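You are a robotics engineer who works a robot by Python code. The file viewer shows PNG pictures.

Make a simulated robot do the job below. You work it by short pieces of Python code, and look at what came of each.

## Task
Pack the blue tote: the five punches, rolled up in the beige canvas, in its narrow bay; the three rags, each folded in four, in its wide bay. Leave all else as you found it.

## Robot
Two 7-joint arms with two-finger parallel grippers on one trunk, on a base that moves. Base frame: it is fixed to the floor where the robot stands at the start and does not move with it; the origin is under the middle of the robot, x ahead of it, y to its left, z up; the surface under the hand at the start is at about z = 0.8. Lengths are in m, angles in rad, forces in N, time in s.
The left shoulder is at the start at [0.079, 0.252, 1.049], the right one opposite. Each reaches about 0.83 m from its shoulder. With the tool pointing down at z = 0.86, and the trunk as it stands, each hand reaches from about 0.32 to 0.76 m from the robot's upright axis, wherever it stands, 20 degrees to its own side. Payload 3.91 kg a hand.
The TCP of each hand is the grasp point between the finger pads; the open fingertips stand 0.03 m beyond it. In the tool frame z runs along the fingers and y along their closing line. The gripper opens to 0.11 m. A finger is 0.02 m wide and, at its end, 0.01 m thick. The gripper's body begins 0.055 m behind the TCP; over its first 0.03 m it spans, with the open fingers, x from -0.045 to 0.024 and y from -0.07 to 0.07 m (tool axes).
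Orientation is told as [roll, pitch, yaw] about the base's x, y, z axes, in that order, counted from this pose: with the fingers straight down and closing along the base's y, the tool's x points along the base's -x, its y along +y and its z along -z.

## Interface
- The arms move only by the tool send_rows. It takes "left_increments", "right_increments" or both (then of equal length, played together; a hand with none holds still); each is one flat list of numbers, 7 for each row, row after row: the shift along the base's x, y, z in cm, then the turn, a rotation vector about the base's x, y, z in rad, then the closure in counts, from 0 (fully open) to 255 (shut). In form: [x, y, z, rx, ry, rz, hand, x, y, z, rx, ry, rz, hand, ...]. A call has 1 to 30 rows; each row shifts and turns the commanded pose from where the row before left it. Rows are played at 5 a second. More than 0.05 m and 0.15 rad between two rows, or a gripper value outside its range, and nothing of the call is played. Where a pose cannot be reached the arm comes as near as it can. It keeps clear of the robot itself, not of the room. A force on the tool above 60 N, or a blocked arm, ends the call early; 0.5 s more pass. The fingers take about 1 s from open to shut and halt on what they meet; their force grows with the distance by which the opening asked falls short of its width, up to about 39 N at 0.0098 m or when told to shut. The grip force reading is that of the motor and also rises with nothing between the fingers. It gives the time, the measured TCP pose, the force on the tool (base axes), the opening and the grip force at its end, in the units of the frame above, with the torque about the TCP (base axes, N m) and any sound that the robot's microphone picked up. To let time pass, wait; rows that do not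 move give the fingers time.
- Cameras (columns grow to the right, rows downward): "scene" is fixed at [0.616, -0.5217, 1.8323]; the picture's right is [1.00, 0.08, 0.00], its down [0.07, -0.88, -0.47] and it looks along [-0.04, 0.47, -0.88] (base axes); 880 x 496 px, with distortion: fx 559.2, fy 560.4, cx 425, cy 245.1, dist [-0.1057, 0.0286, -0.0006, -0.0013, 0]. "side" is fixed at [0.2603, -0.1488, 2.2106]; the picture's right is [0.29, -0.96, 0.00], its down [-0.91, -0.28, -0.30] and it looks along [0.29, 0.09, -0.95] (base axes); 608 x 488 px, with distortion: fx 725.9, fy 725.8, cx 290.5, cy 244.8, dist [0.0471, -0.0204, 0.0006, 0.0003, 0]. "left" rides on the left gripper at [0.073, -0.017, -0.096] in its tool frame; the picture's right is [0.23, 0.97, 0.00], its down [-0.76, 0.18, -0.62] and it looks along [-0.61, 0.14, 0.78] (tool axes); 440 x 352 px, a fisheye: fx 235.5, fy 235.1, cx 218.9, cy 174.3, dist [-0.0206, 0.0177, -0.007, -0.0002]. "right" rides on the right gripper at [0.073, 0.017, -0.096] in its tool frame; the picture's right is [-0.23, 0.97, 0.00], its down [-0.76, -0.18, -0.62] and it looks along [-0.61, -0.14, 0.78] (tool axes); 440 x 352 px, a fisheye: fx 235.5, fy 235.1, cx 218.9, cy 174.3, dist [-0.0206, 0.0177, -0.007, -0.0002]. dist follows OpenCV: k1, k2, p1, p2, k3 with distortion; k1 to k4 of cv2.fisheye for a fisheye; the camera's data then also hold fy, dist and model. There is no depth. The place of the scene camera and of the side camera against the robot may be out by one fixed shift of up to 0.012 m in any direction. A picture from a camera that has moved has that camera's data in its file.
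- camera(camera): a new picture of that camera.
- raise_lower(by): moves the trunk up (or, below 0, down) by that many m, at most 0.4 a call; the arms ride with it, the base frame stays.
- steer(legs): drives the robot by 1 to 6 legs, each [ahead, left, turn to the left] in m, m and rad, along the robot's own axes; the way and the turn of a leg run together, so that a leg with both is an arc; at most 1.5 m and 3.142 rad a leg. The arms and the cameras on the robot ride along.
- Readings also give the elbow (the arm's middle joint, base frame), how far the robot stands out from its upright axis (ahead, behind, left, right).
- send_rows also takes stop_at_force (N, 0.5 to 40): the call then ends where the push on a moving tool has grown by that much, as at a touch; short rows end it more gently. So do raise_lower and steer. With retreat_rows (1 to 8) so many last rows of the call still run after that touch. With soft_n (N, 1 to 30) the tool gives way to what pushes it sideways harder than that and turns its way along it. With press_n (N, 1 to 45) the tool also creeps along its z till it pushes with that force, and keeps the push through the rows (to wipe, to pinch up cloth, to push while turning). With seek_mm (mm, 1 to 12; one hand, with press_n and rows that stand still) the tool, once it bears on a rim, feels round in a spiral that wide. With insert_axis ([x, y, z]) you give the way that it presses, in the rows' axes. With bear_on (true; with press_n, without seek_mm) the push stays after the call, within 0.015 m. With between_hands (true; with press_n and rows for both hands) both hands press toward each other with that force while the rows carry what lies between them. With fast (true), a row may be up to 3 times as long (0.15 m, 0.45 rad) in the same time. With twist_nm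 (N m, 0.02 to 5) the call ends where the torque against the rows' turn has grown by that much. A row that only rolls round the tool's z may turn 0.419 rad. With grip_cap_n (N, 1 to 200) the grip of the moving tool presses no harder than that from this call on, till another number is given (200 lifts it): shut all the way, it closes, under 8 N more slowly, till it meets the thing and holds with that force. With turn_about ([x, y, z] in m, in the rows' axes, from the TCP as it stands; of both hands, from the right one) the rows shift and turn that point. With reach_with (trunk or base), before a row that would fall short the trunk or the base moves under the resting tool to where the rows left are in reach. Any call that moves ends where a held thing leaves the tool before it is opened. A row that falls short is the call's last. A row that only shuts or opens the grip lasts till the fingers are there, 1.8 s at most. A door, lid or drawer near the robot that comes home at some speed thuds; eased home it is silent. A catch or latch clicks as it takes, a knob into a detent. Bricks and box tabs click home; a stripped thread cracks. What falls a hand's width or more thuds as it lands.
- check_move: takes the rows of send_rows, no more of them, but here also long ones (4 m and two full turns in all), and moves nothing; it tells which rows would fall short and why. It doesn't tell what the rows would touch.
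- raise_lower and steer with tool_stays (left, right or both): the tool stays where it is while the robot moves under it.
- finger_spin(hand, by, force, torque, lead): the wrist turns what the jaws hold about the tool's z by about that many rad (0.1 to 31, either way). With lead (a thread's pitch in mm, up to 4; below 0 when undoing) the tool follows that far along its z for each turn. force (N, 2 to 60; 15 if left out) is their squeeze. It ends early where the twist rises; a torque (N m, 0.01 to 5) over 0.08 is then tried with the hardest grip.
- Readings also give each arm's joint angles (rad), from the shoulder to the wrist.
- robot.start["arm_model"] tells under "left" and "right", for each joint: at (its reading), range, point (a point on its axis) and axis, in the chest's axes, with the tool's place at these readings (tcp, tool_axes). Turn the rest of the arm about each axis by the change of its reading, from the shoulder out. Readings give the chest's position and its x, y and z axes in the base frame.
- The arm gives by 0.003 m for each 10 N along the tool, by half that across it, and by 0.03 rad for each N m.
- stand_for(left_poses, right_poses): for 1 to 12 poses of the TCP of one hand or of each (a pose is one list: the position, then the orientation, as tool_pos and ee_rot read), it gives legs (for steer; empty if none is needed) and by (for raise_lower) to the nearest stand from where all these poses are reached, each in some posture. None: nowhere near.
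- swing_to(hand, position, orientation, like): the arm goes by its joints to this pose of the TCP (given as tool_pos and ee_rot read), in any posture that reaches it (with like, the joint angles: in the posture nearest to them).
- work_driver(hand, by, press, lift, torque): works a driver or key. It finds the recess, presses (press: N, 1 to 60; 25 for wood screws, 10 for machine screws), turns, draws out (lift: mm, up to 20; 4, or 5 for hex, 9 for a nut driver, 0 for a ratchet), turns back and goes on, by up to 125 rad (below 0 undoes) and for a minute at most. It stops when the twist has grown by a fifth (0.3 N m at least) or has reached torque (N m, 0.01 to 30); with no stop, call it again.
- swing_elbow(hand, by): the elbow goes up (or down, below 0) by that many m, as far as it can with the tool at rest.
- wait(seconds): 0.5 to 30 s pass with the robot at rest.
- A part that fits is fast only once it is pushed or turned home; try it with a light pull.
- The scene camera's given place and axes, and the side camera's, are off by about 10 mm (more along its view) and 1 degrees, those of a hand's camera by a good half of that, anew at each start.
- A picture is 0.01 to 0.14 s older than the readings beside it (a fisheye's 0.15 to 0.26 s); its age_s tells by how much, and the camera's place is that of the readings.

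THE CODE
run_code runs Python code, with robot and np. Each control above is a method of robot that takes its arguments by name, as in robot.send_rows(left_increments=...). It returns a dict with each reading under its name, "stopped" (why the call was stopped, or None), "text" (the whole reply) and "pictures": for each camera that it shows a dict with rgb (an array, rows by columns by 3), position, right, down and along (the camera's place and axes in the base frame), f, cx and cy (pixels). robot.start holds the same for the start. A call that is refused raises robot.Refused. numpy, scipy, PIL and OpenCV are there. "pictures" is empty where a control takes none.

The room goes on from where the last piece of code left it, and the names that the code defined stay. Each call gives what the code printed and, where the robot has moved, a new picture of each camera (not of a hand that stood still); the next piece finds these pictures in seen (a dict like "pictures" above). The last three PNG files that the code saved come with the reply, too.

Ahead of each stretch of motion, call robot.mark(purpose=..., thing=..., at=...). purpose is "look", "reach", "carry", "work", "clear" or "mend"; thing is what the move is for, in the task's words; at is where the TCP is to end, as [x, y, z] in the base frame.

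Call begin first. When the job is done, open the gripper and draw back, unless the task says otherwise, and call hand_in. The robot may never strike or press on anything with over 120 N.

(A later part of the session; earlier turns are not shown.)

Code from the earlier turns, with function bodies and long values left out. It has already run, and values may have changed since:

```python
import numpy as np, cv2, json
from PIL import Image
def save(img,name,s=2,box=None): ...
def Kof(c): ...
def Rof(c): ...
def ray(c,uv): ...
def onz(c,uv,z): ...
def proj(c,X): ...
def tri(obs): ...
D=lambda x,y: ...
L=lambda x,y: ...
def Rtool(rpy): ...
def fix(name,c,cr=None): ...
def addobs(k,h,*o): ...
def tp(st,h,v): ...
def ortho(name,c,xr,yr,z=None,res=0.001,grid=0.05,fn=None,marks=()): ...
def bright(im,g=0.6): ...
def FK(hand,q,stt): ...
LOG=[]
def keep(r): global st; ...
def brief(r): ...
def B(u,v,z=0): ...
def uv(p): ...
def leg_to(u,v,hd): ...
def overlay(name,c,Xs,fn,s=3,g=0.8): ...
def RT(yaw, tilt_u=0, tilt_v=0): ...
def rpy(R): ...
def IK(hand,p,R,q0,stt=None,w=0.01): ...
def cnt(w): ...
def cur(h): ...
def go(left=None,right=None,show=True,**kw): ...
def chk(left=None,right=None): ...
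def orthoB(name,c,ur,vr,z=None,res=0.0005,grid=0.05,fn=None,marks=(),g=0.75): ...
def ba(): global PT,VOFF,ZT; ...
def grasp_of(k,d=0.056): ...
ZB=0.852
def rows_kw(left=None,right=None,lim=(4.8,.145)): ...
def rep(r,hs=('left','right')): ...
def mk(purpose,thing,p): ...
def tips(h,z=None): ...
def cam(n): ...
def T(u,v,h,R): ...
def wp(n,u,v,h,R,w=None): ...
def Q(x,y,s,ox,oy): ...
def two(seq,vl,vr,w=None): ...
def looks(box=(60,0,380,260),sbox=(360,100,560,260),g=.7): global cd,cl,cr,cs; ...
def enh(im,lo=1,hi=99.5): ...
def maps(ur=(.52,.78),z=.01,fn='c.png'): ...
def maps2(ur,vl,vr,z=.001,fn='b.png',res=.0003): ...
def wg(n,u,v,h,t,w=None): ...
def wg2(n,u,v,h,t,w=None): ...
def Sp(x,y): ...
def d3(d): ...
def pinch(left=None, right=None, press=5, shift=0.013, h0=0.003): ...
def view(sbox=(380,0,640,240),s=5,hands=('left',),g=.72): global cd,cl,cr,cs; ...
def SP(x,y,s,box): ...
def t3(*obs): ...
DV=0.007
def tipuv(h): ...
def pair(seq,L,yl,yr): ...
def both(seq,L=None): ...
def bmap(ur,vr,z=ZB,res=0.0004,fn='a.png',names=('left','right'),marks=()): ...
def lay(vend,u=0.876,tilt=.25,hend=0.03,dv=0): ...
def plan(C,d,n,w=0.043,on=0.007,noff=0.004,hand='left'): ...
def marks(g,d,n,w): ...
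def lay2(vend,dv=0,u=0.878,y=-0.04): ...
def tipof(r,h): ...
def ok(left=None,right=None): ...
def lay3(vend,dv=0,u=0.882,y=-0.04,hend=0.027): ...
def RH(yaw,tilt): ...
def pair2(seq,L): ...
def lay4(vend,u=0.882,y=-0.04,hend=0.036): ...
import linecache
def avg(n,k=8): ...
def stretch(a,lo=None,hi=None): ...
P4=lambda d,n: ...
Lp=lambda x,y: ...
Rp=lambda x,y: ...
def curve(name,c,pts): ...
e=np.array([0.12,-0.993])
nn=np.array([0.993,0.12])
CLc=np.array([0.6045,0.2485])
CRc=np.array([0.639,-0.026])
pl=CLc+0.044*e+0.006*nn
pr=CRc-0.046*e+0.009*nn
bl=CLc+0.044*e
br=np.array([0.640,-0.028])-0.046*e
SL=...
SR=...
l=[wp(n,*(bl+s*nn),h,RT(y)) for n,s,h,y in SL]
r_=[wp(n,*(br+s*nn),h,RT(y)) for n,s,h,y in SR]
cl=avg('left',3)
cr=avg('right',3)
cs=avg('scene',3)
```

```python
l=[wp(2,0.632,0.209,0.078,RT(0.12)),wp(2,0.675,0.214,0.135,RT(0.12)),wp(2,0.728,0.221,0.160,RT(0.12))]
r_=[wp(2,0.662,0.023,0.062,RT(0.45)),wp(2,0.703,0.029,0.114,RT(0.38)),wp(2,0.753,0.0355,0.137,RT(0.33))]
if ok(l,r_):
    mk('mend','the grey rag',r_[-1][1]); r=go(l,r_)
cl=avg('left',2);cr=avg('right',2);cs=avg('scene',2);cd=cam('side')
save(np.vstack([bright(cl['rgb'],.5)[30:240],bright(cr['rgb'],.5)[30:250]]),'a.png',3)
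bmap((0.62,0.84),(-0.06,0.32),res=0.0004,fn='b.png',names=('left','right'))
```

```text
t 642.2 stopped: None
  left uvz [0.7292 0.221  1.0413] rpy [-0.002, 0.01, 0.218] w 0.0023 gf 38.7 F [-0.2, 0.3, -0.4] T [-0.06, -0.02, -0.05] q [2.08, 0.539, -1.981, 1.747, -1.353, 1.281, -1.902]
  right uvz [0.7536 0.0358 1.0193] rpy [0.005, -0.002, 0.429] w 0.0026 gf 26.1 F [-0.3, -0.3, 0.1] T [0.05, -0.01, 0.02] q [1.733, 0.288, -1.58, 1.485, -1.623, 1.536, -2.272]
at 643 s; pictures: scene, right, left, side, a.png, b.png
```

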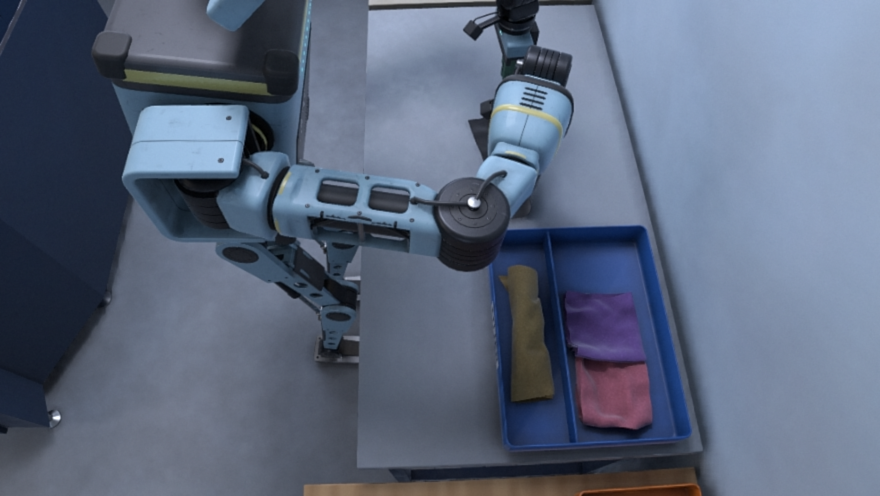

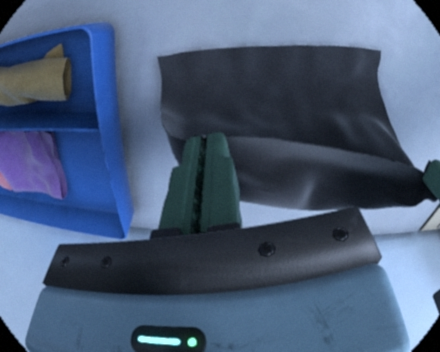

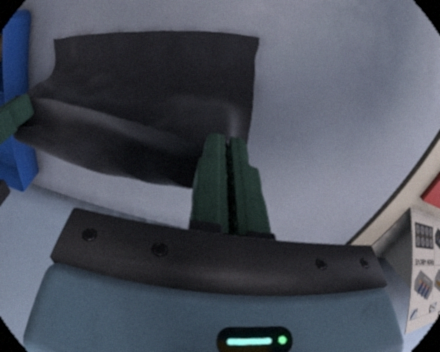

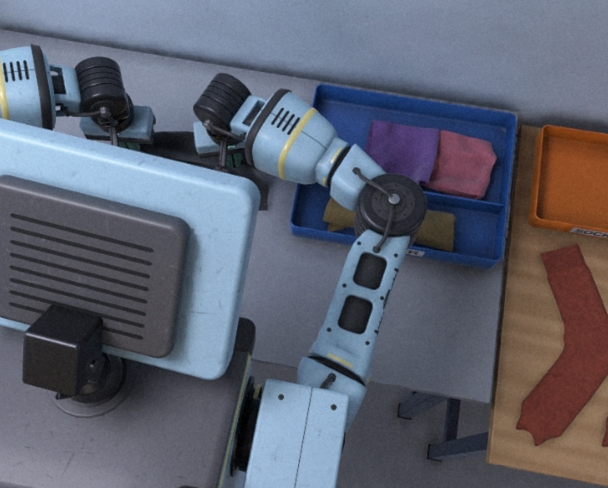

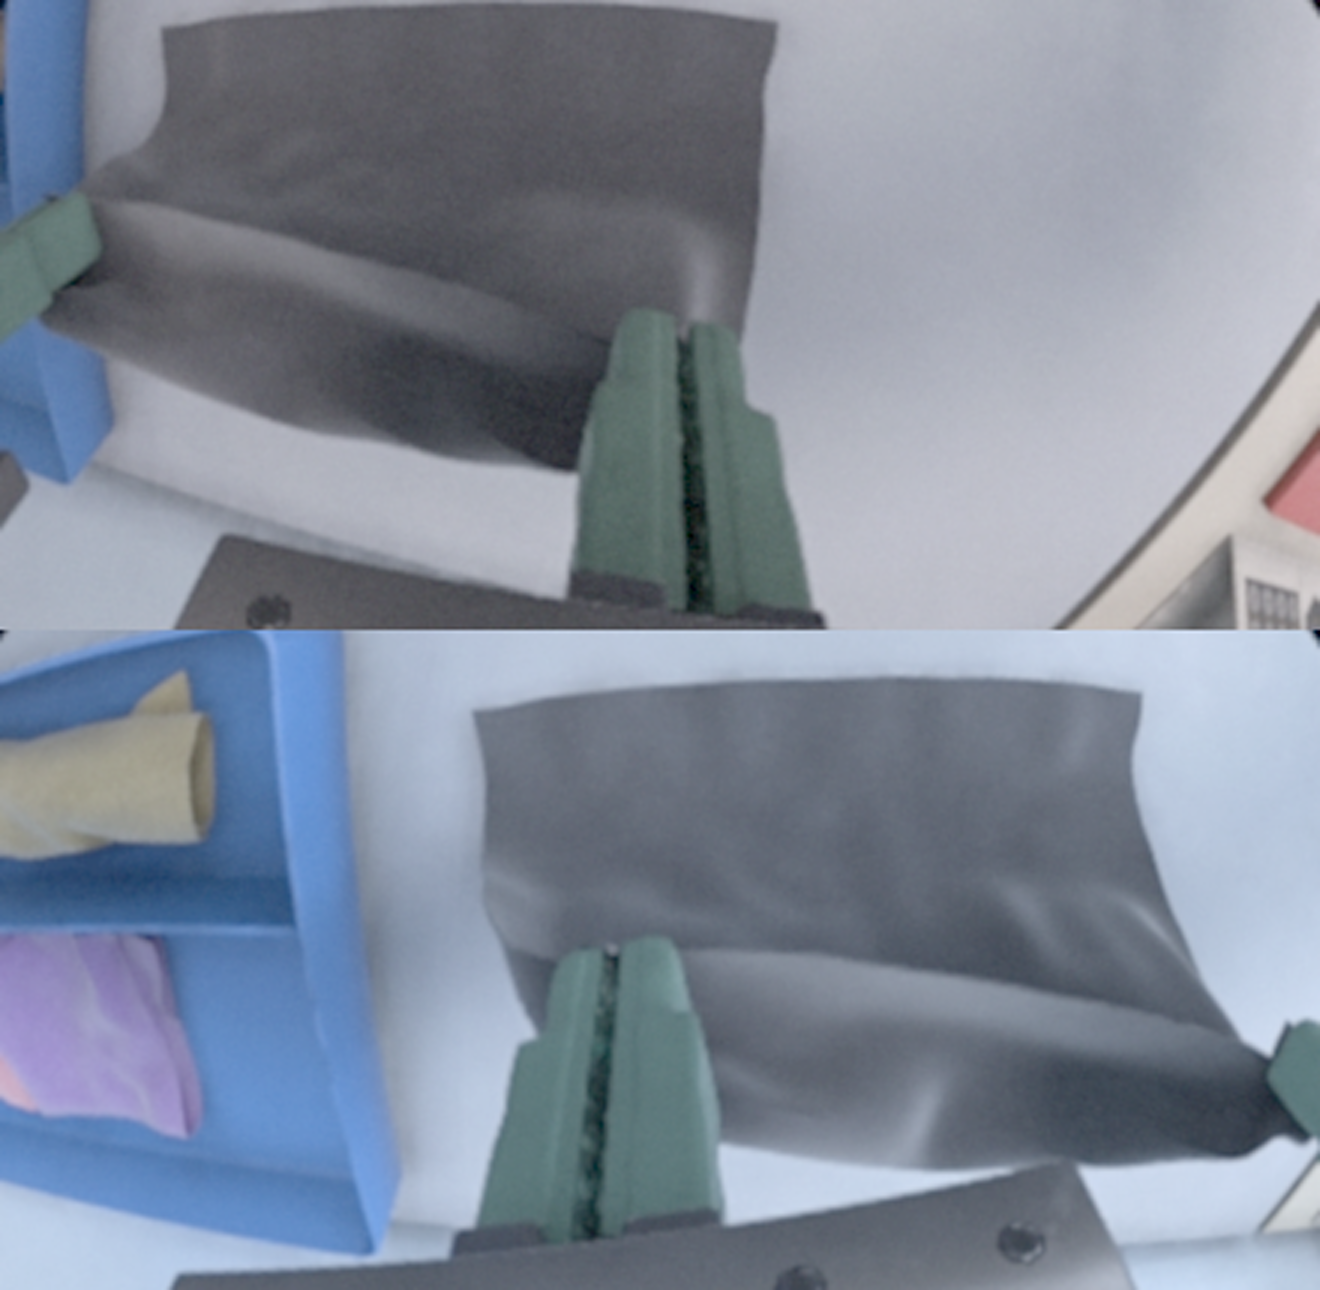

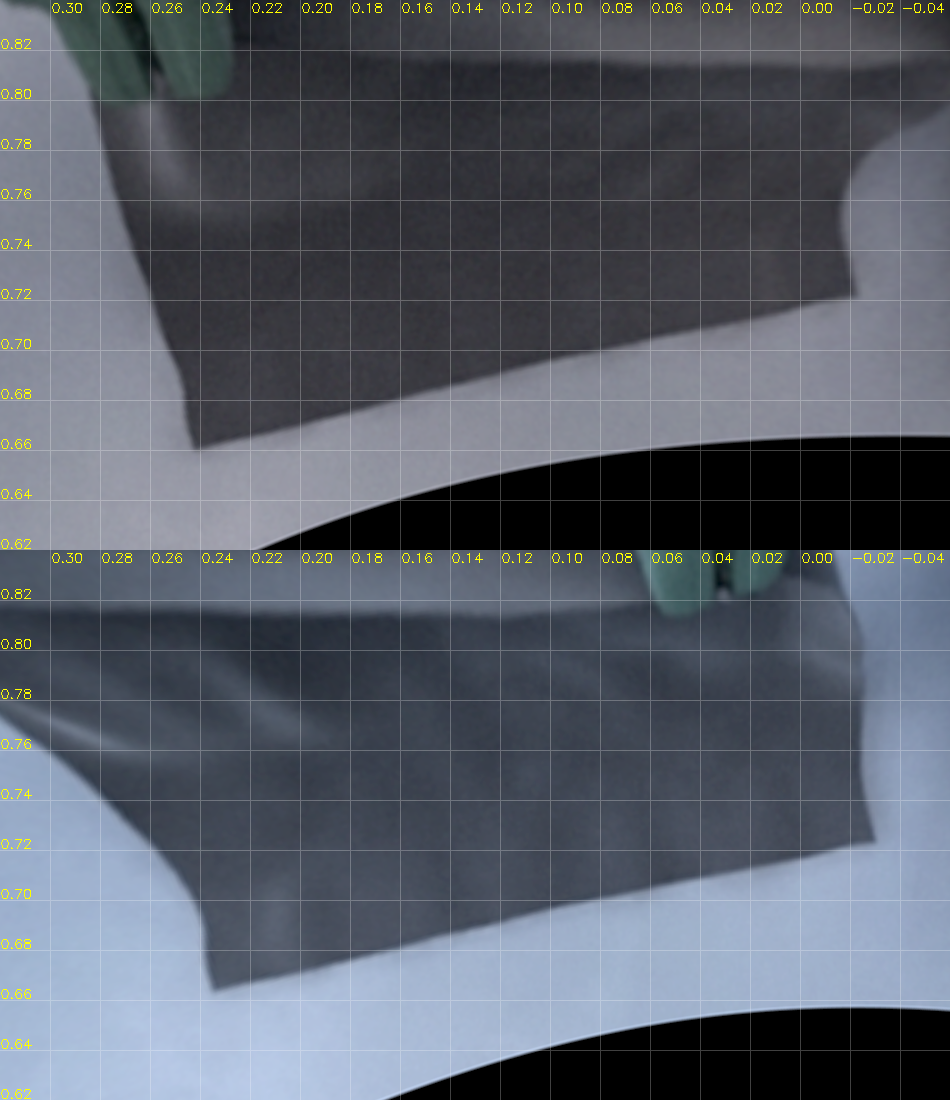

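```python
e=np.array([0.223,-0.975]); nn=np.array([0.975,0.223])
bl=np.array([0.660,0.243])+0.044*e; br=np.array([0.723,-0.030])-0.046*e
SL=[(2,0.092,0.126,0.18),(3,0.134,0.088,0.22),(3,0.100,0.095,0.22),(2,0.062,0.083,0.22)]
SR=[(2,0.073,0.099,0.38),(3,0.117,0.061,0.42),(3,0.090,0.069,0.45),(2,0.060,0.060,0.5)]
l=[wp(n,*(bl+s*nn),h,RT(y)) for n,s,h,y in SL]; r_=[wp(n,*(br+s*nn),h,RT(y)) for n,s,h,y in SR]
print([round(float(np.linalg.norm(np.r_[bl+a[1]*nn-[-0.003,DV]-br-b[1]*nn,a[2]-b[2]])),4) for a,b in zip(SL,SR)])
if ok(l,r_):
    mk('work','the grey rag',r_[-1][1]); r=go(l,r_)
cl=avg('left',2);cr=avg('right',2);cs=avg('scene',2);cd=cam('side')
save(np.vstack([bright(cl['rgb'],.5)[30:240],bright(cr['rgb'],.5)[30:250]]),'a.png',3)
bmap((0.64,0.88),(-0.06,0.32),res=0.0004,fn='b.png',names=('left','right','side'))
```

```text
[0.1857, 0.1855, 0.1848, 0.1841]
t 645.2 stopped: None
  left uvz [0.7294 0.2138 0.9652] rpy [0.003, -0.001, 0.321] w 0.0023 gf 39.4 F [0.4, -0.9, -0.4] T [-0.07, 0.02, -0.06] q [1.979, 0.48, -2.072, 1.716, -1.459, 1.143, -1.752]
  right uvz [0.7708 0.0279 0.9413] rpy [0.0, -0.002, 0.597] w 0.0026 gf 25.3 F [-0.2, 1.5, 0.4] T [-0.01, 0.03, -0.02] q [1.628, 0.264, -1.648, 1.367, -1.707, 1.419, -2.517]
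at 645 s; pictures: scene, right, left, side, a.png, b.png
```

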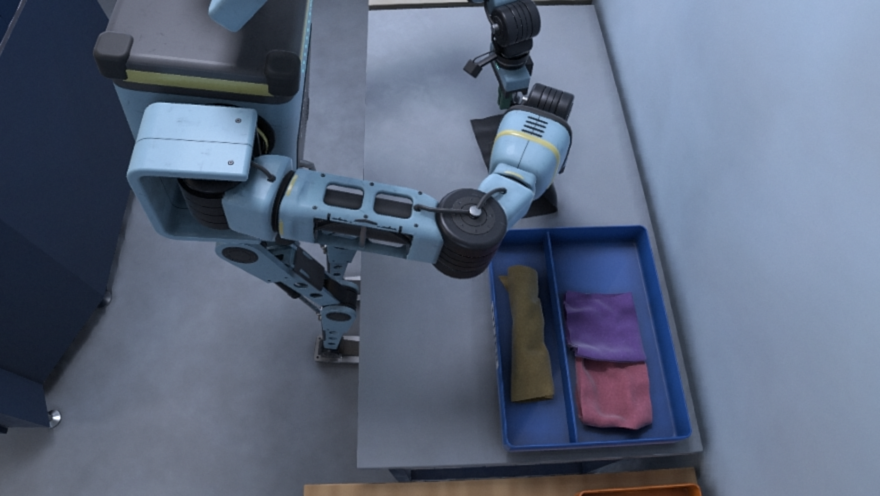

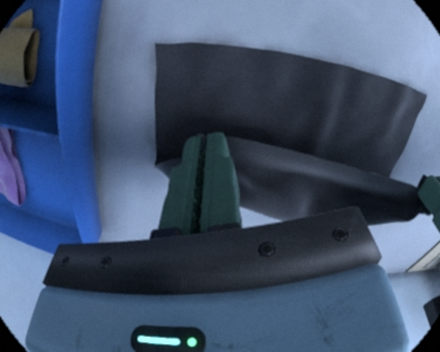

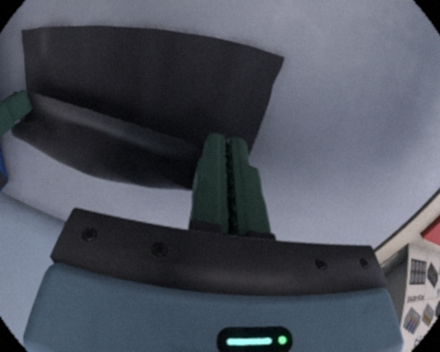

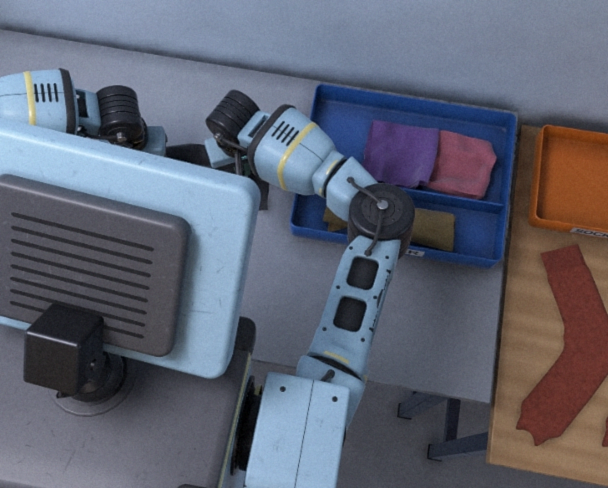

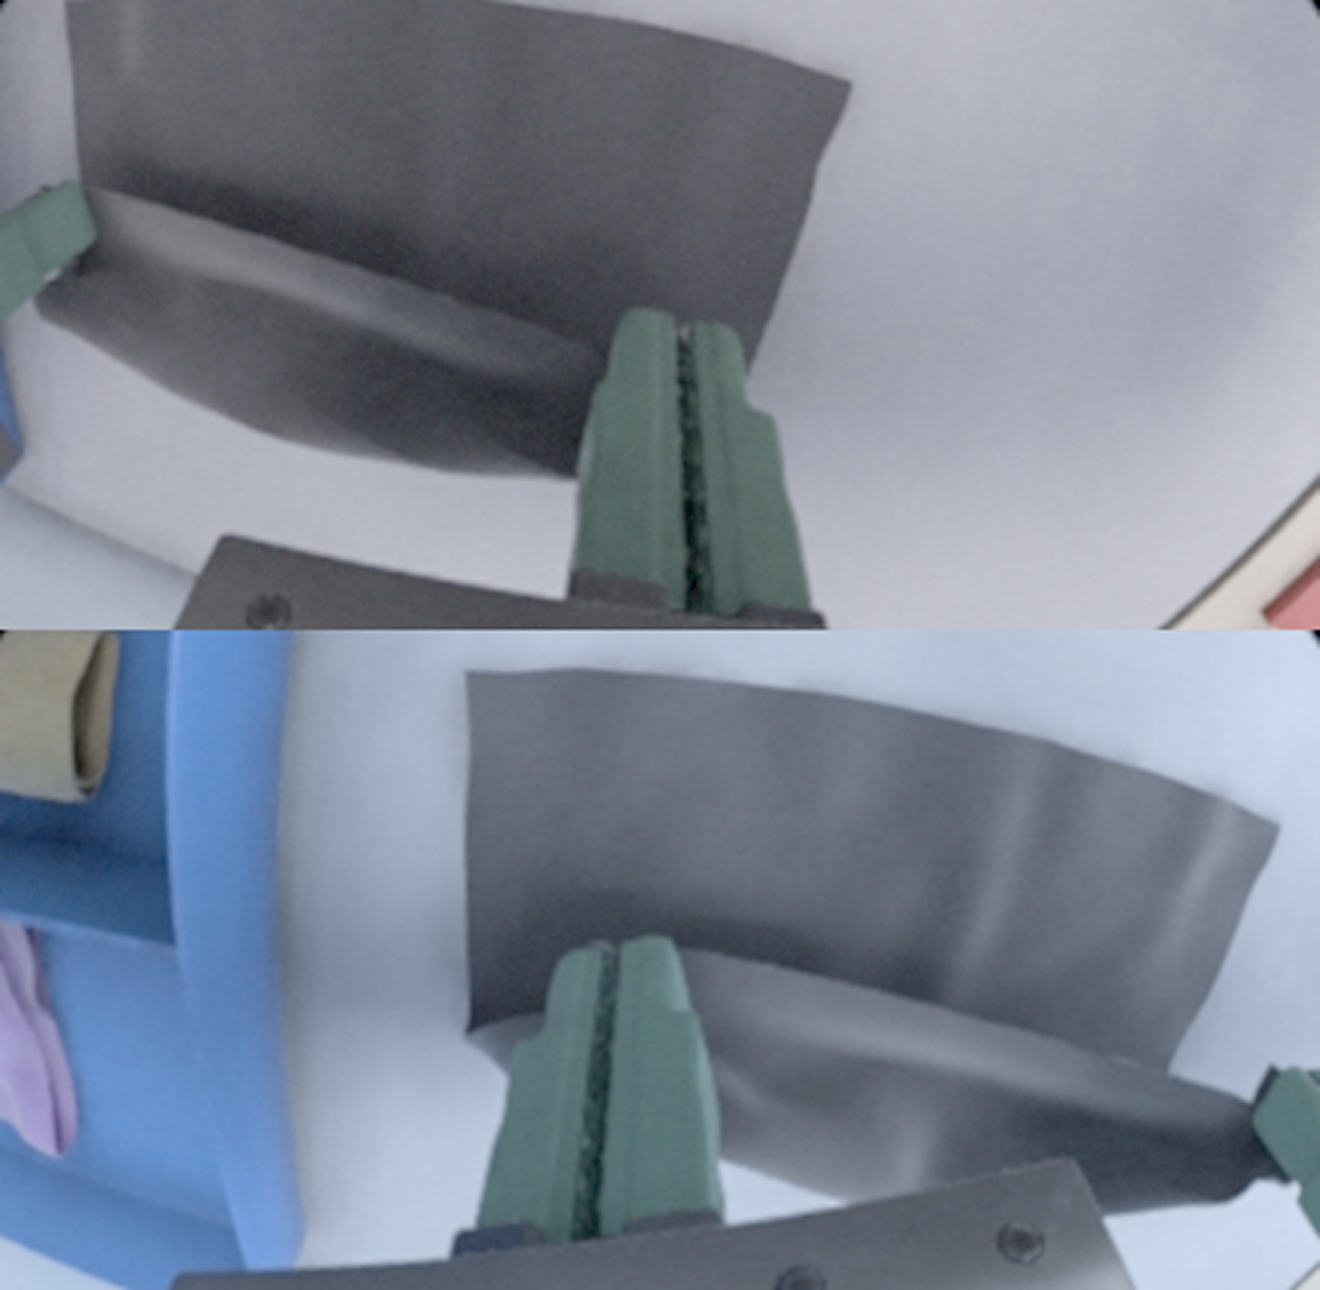

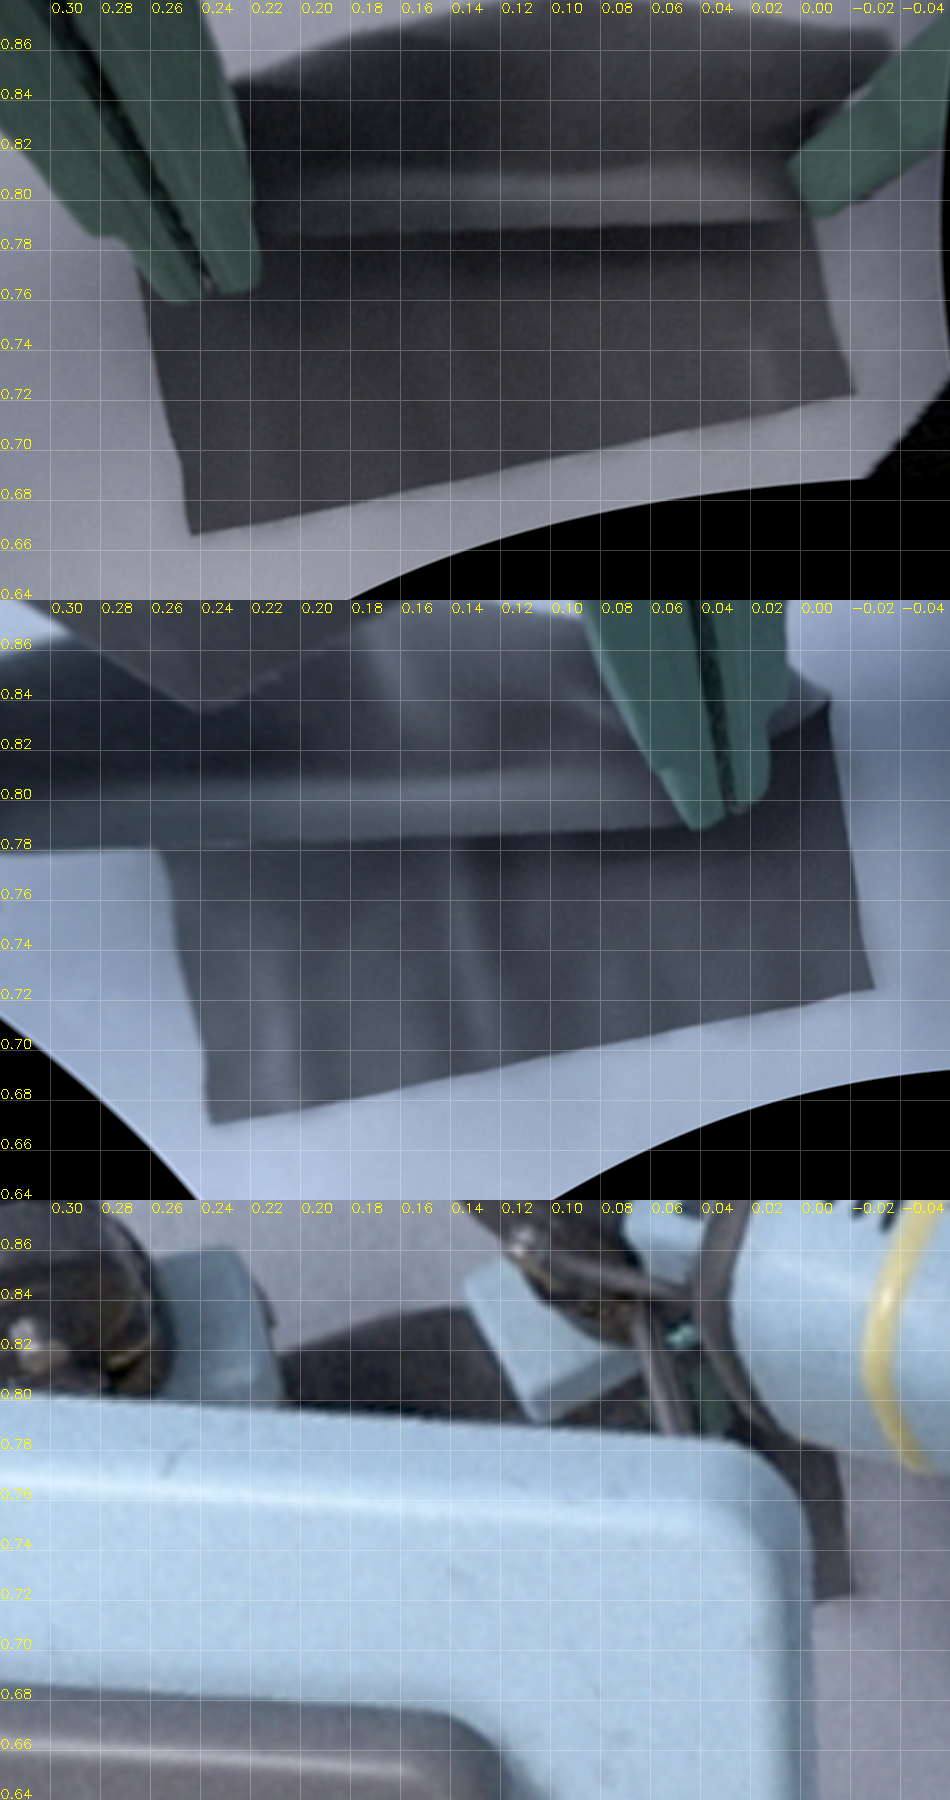

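```python
e=np.array([0.21,-0.978]); nn=np.array([0.978,0.21])
pl=np.array([0.666,0.244])+0.045*e+0.002*nn; pr=np.array([0.724,-0.030])-0.046*e+0.009*nn
print(pl,pr,np.linalg.norm(pl-[-0.003,DV]-pr))
Rl_=RT(0.21); Rr_=RT(0.55); ol=np.array([-np.sin(0.21),np.cos(0.21)]); orr=np.array([np.sin(0.55),-np.cos(0.55)])
l=[wp(3,*(pl+0.02*nn),0.05,Rl_),wp(4,*pl,0.004,Rl_)]; r_=[wp(3,*(pr+0.02*nn),0.038,Rr_),wp(4,*pr,0.0045,Rr_)]
l2=[wp(4,*(pl+ol*.018),0.003,Rl_,0.04),wp(1,*(pl+ol*.019),0.006,Rl_,0.042),wp(4,*(pl+ol*.02),0.085,Rl_,0.05)]
r2=[wp(4,*(pr+orr*.018),0.004,Rr_,0.04),wp(1,*(pr+orr*.019),0.007,Rr_,0.042),wp(4,*(pr+orr*.02),0.085,RT(0.4),0.05)]
if ok(l+l2,r_+r2):
    mk('work','the grey rag',r_[-1][1]); r=go(l,r_)
    mk('clear','the grey rag',r2[-1][1]); r=go(l2,r2)
cl=avg('left',2);cr=avg('right',2);cs=avg('scene',2);cd=cam('side')
save(np.vstack([bright(cl['rgb'],.5)[60:240],bright(cr['rgb'],.5)[60:250]]),'a.png',3)
bmap((0.64,0.88),(-0.06,0.32),res=0.0004,fn='b.png',names=('left','right'))
```

```text
[0.6774 0.2004] [0.7231 0.0169] 0.18163125479938744
t 647.2 stopped: None
  left uvz [0.677  0.2003 0.886 ] rpy [-0.004, -0.005, 0.31] w 0.0023 gf 38.8 F [0.0, -0.1, -0.1] T [-0.01, 0.01, -0.03] q [1.847, 0.449, -2.152, 1.815, -1.67, 1.014, -1.55]
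  right uvz [0.7227 0.0166 0.8874] rpy [-0.007, 0.004, 0.649] w 0.0026 gf 25.9 F [-0.5, 0.5, 1.0] T [-0.03, -0.06, -0.01] q [1.557, 0.326, -1.737, 1.529, -1.794, 1.332, -2.44]
t 649.6 stopped: None
  left uvz [0.6739 0.22   0.9668] rpy [-0.002, 0.0, 0.311] w 0.0512 gf 0.0 F [0.0, 0.2, -0.3] T [-0.02, 0.0, 0.0] q [2.016, 0.555, -2.1, 1.948, -1.538, 1.122, -1.599]
  right uvz [ 0.7345 -0.0005  0.9664] rpy [0.004, -0.002, 0.506] w 0.0504 gf 0.1 F [0.1, 0.0, 0.1] T [0.0, 0.05, 0.02] q [1.672, 0.401, -1.651, 1.613, -1.688, 1.445, -2.323]
at 650 s; pictures: scene, right, left, side, a.png, b.png
```

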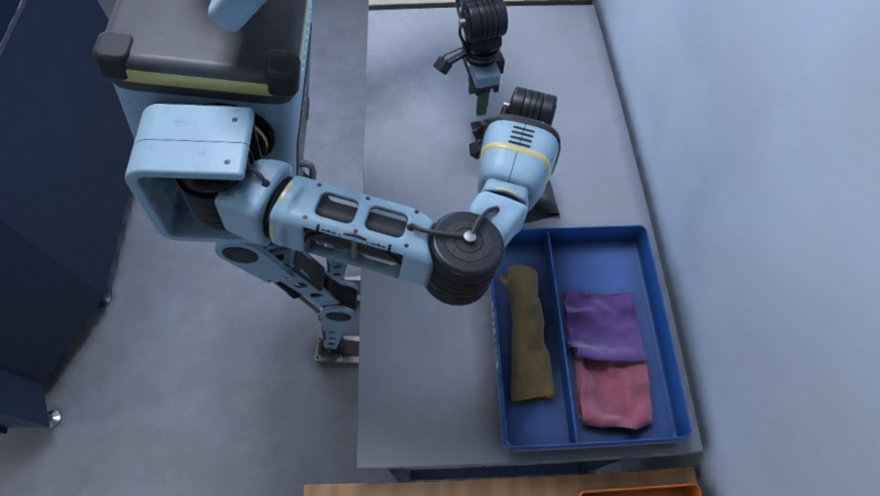

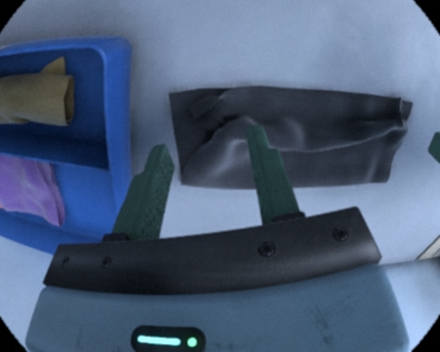

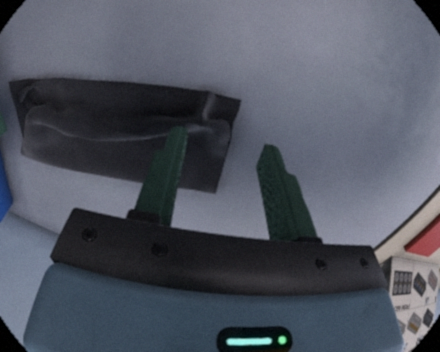

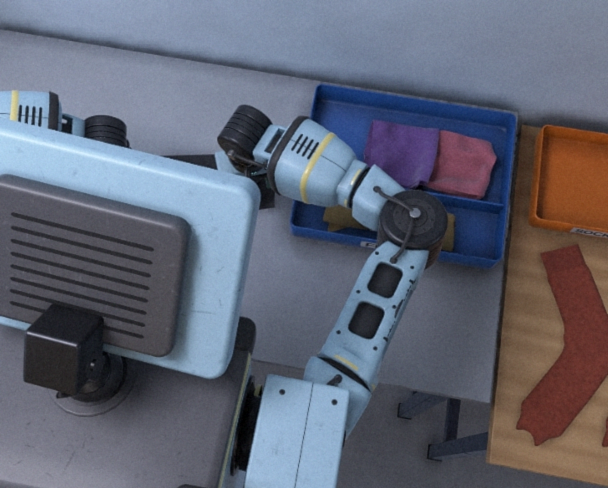

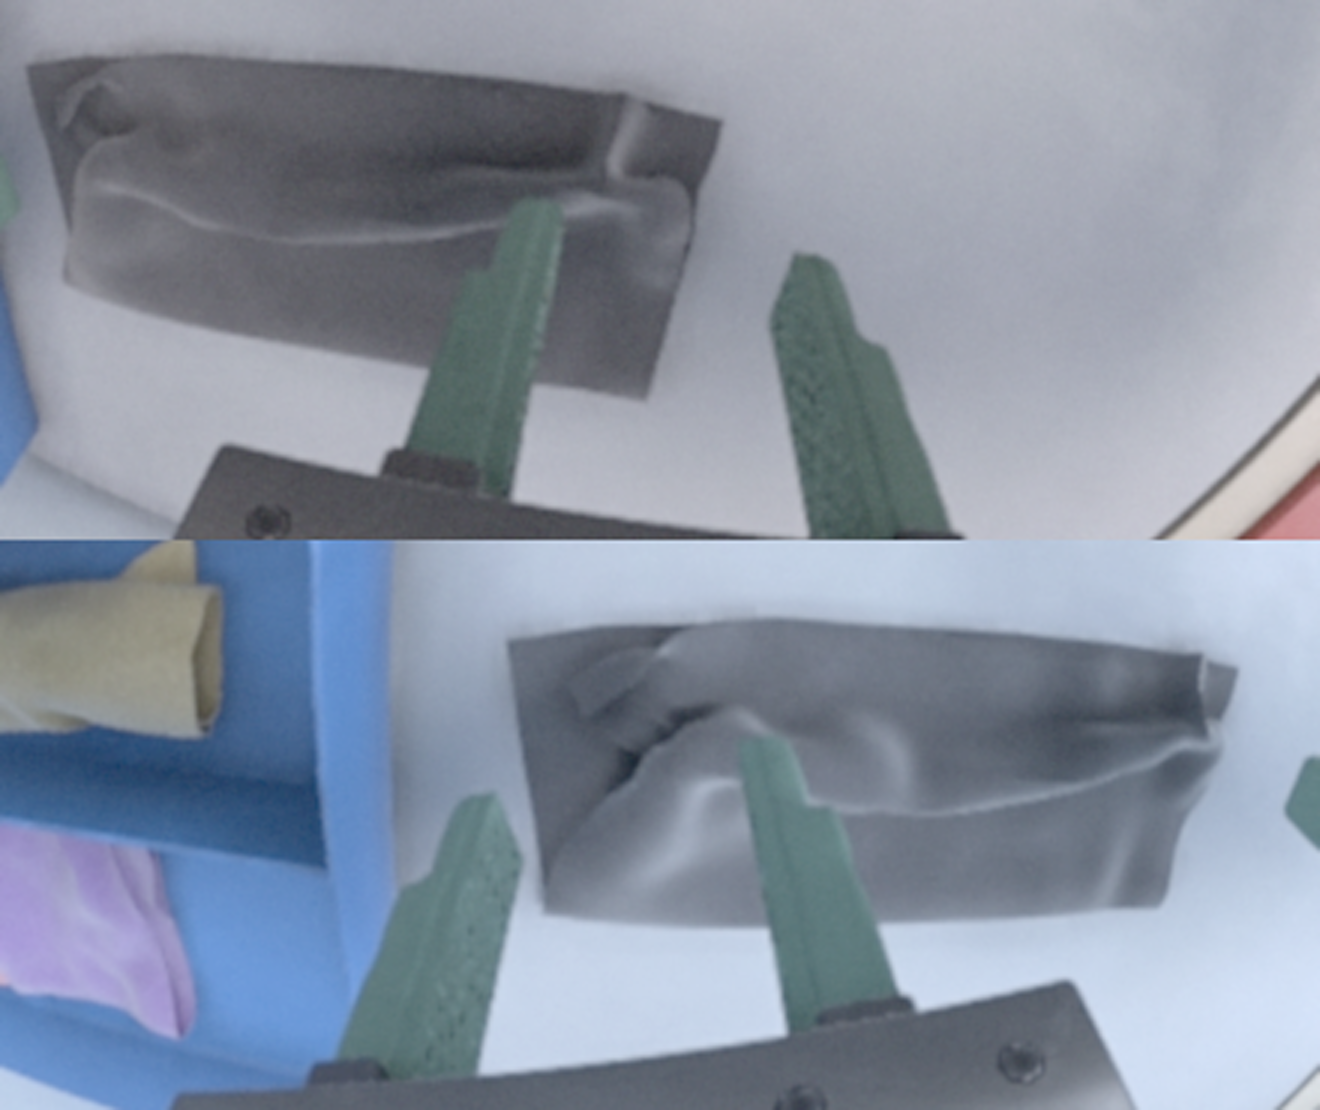

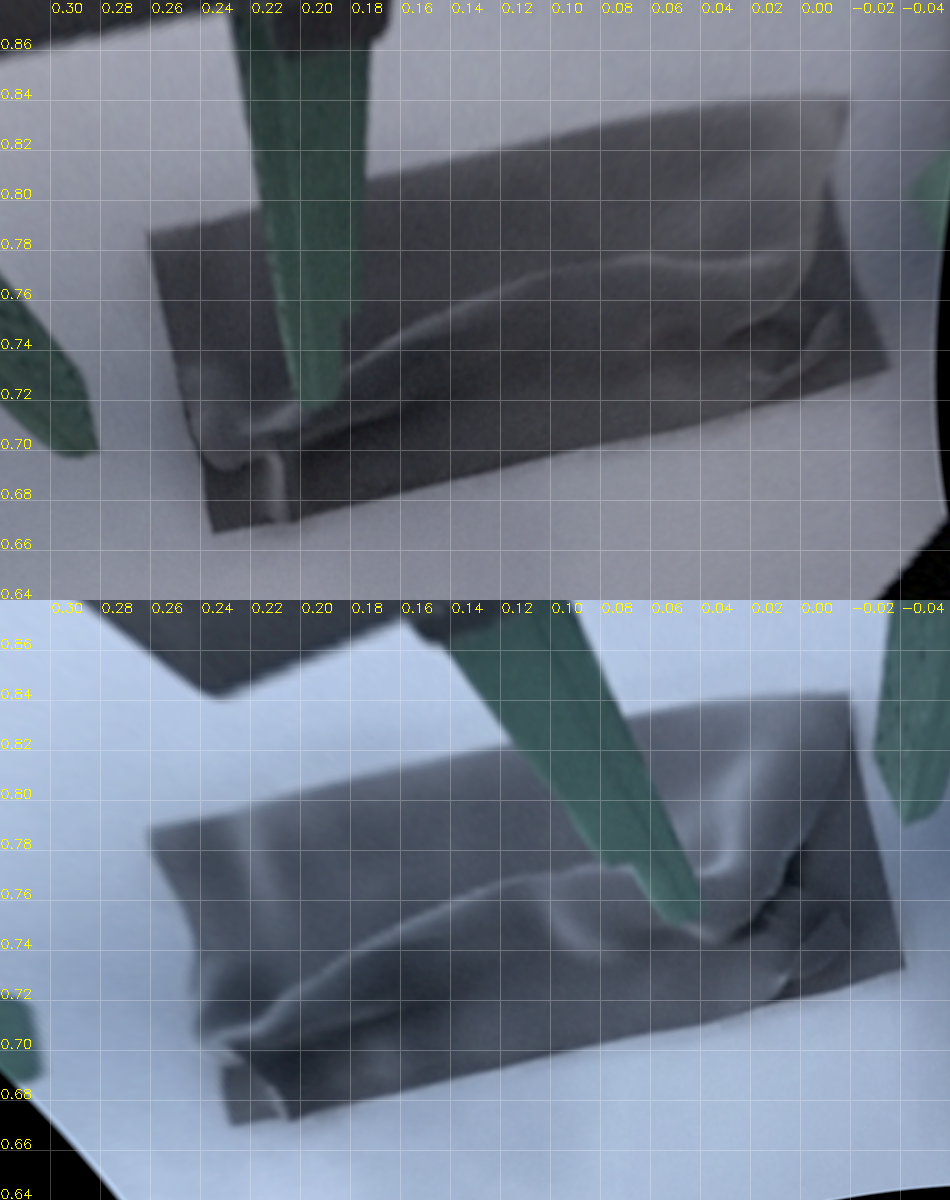

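```python
cl=avg('left',12);cr=avg('right',12)
a=cr['f32'][75:200,160:290]
A1=cv2.resize(stretch(a,None,np.percentile(a.mean(2),55)).astype(np.uint8),None,fx=8,fy=8,interpolation=cv2.INTER_CUBIC)
Image.fromarray(A1).save('a.png')
a=cl['f32'][70:200,0:260]
Image.fromarray(cv2.resize(stretch(a,None,np.percentile(a.mean(2),62)).astype(np.uint8),None,fx=6,fy=6,interpolation=cv2.INTER_CUBIC)).save('b.png')
a=cr['f32'][80:195,300:430]
Image.fromarray(cv2.resize(stretch(a,None,np.percentile(a.mean(2),60)).astype(np.uint8),None,fx=8,fy=8,interpolation=cv2.INTER_CUBIC)).save('c.png')
```

```text
at 650 s; pictures: a.png, b.png, c.png
```

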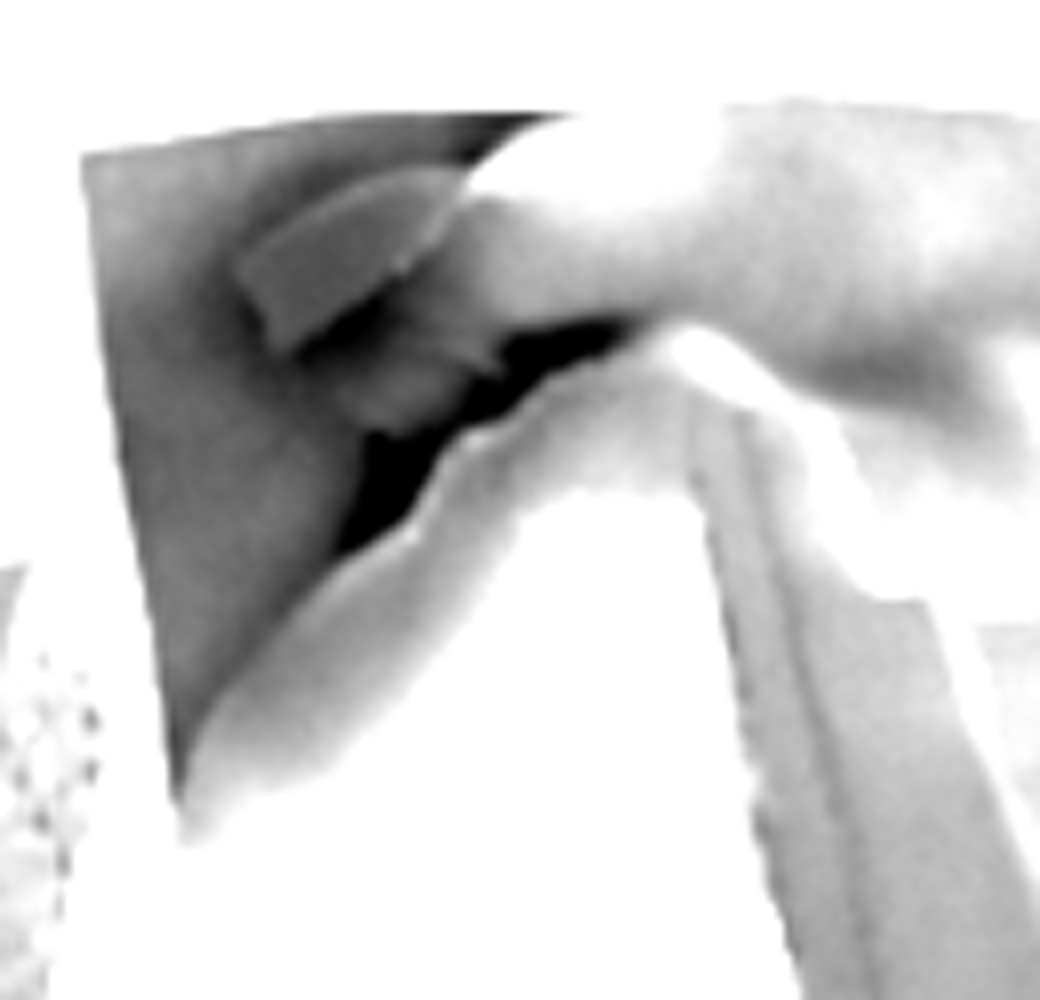

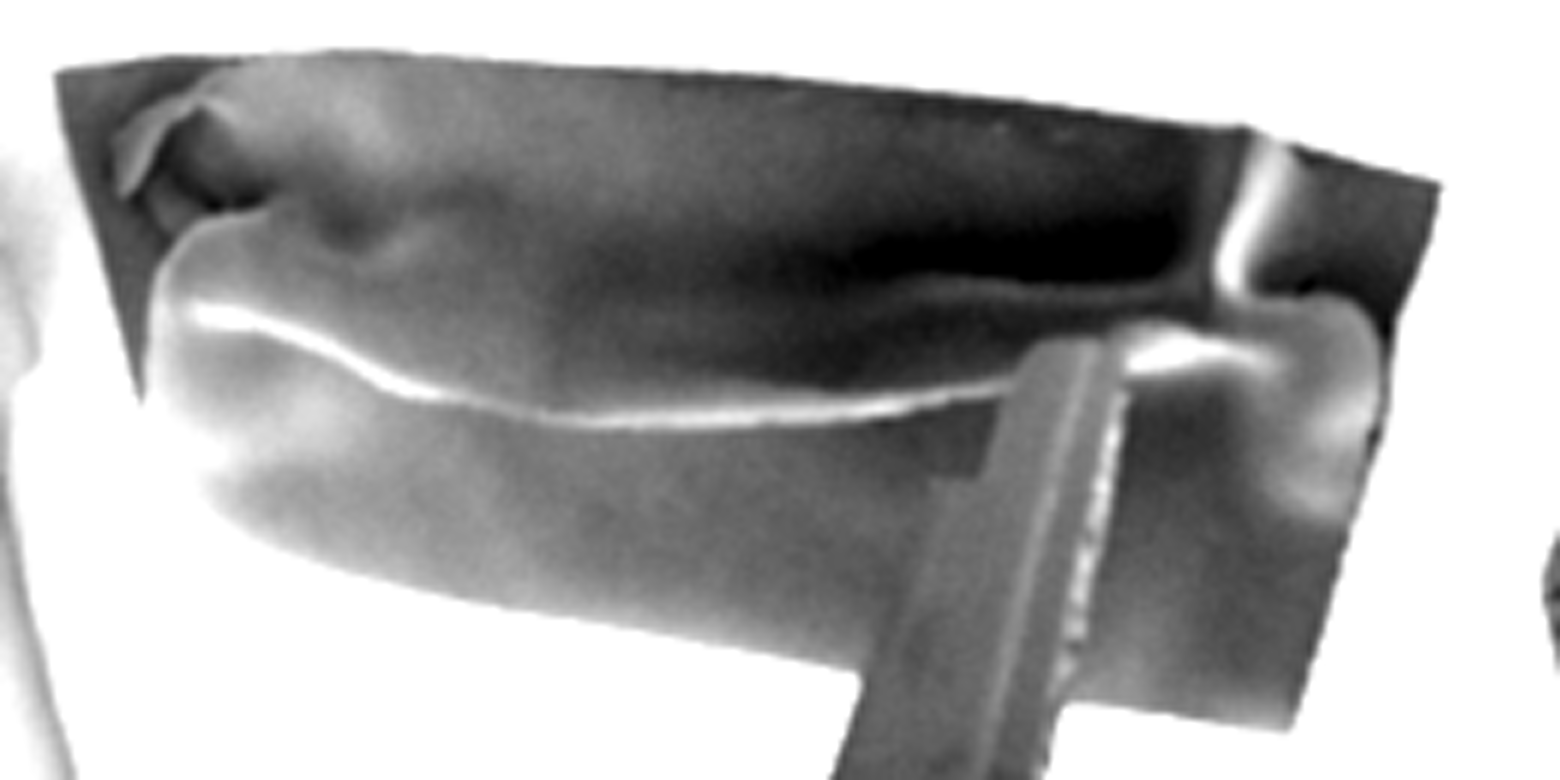

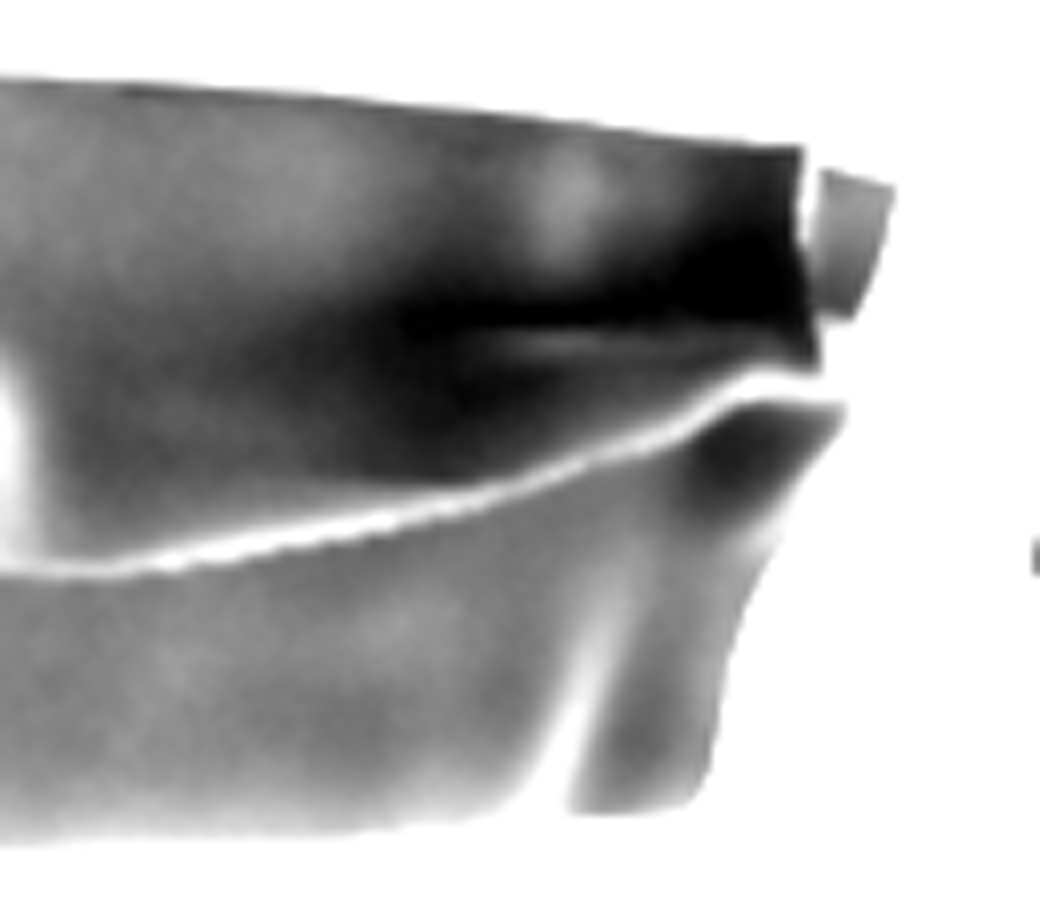

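```python
for r0 in LOG:
    if 380<r0['time']<575 and r0['right_width']<0.11:
        q=uv(np.array(r0['right_tool_pos']))
        if q[2]-ZB<0.05 and abs(q[1]-0.12)<0.03: print(r0['time'],q.round(4),r0['right_width'],r0['right_grasp_force'],r0['right_wrist_force'])
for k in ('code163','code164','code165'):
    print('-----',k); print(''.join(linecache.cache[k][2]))
```

```text
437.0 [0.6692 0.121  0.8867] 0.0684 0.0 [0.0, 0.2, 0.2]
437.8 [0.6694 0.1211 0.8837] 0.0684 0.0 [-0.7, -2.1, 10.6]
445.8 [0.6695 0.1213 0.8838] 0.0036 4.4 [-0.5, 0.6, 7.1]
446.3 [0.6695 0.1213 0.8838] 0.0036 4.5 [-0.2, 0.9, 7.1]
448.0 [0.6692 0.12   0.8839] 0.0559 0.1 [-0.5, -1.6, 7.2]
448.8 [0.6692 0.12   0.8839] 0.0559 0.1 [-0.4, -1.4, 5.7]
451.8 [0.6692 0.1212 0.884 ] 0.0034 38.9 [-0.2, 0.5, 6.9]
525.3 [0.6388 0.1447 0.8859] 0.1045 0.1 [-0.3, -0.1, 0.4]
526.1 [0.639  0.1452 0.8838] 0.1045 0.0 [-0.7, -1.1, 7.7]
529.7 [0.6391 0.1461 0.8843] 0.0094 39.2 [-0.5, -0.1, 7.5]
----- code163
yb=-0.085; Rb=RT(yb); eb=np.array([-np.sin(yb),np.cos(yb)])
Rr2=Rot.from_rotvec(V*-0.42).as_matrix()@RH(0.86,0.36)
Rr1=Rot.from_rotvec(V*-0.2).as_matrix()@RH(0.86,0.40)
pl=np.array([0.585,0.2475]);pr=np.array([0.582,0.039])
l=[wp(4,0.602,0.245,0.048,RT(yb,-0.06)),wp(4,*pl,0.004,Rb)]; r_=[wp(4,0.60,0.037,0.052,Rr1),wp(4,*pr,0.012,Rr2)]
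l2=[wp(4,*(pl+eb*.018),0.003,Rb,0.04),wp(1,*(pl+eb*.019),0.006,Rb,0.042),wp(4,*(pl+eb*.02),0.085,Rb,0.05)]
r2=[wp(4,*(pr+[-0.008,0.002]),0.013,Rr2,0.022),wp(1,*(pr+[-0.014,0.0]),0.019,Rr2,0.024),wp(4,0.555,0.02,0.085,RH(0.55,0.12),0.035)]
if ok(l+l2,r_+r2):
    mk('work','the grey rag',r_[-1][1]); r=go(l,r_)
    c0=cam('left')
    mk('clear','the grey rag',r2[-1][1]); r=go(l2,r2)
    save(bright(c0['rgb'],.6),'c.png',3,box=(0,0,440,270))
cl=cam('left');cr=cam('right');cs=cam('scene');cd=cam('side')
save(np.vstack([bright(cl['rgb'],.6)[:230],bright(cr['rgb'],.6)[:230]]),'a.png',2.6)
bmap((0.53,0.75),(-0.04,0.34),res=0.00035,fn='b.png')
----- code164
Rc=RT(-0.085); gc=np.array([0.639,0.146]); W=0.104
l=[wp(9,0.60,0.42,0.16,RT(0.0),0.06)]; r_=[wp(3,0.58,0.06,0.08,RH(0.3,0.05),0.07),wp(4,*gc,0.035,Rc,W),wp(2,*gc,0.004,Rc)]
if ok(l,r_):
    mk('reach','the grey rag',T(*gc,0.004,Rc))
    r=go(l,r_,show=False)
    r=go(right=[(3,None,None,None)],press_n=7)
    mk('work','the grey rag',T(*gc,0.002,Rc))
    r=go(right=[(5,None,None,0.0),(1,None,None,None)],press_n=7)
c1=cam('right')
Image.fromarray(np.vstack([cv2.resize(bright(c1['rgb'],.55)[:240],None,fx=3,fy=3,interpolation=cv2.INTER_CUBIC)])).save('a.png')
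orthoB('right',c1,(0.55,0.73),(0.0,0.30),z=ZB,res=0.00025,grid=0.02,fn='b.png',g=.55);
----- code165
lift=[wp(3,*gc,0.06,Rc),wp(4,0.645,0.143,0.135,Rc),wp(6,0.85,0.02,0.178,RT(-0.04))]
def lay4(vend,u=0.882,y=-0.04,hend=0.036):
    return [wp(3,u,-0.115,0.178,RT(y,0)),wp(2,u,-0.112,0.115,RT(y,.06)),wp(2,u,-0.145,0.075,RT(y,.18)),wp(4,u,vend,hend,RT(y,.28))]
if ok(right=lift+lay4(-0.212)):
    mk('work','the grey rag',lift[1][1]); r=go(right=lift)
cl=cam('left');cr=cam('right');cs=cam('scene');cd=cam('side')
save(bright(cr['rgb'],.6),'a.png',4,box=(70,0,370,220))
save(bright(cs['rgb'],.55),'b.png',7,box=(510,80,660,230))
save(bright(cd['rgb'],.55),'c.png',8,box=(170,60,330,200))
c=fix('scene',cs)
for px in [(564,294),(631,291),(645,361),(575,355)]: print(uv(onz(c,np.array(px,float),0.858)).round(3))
at 650 s; pictures: none, as the robot has not moved
```

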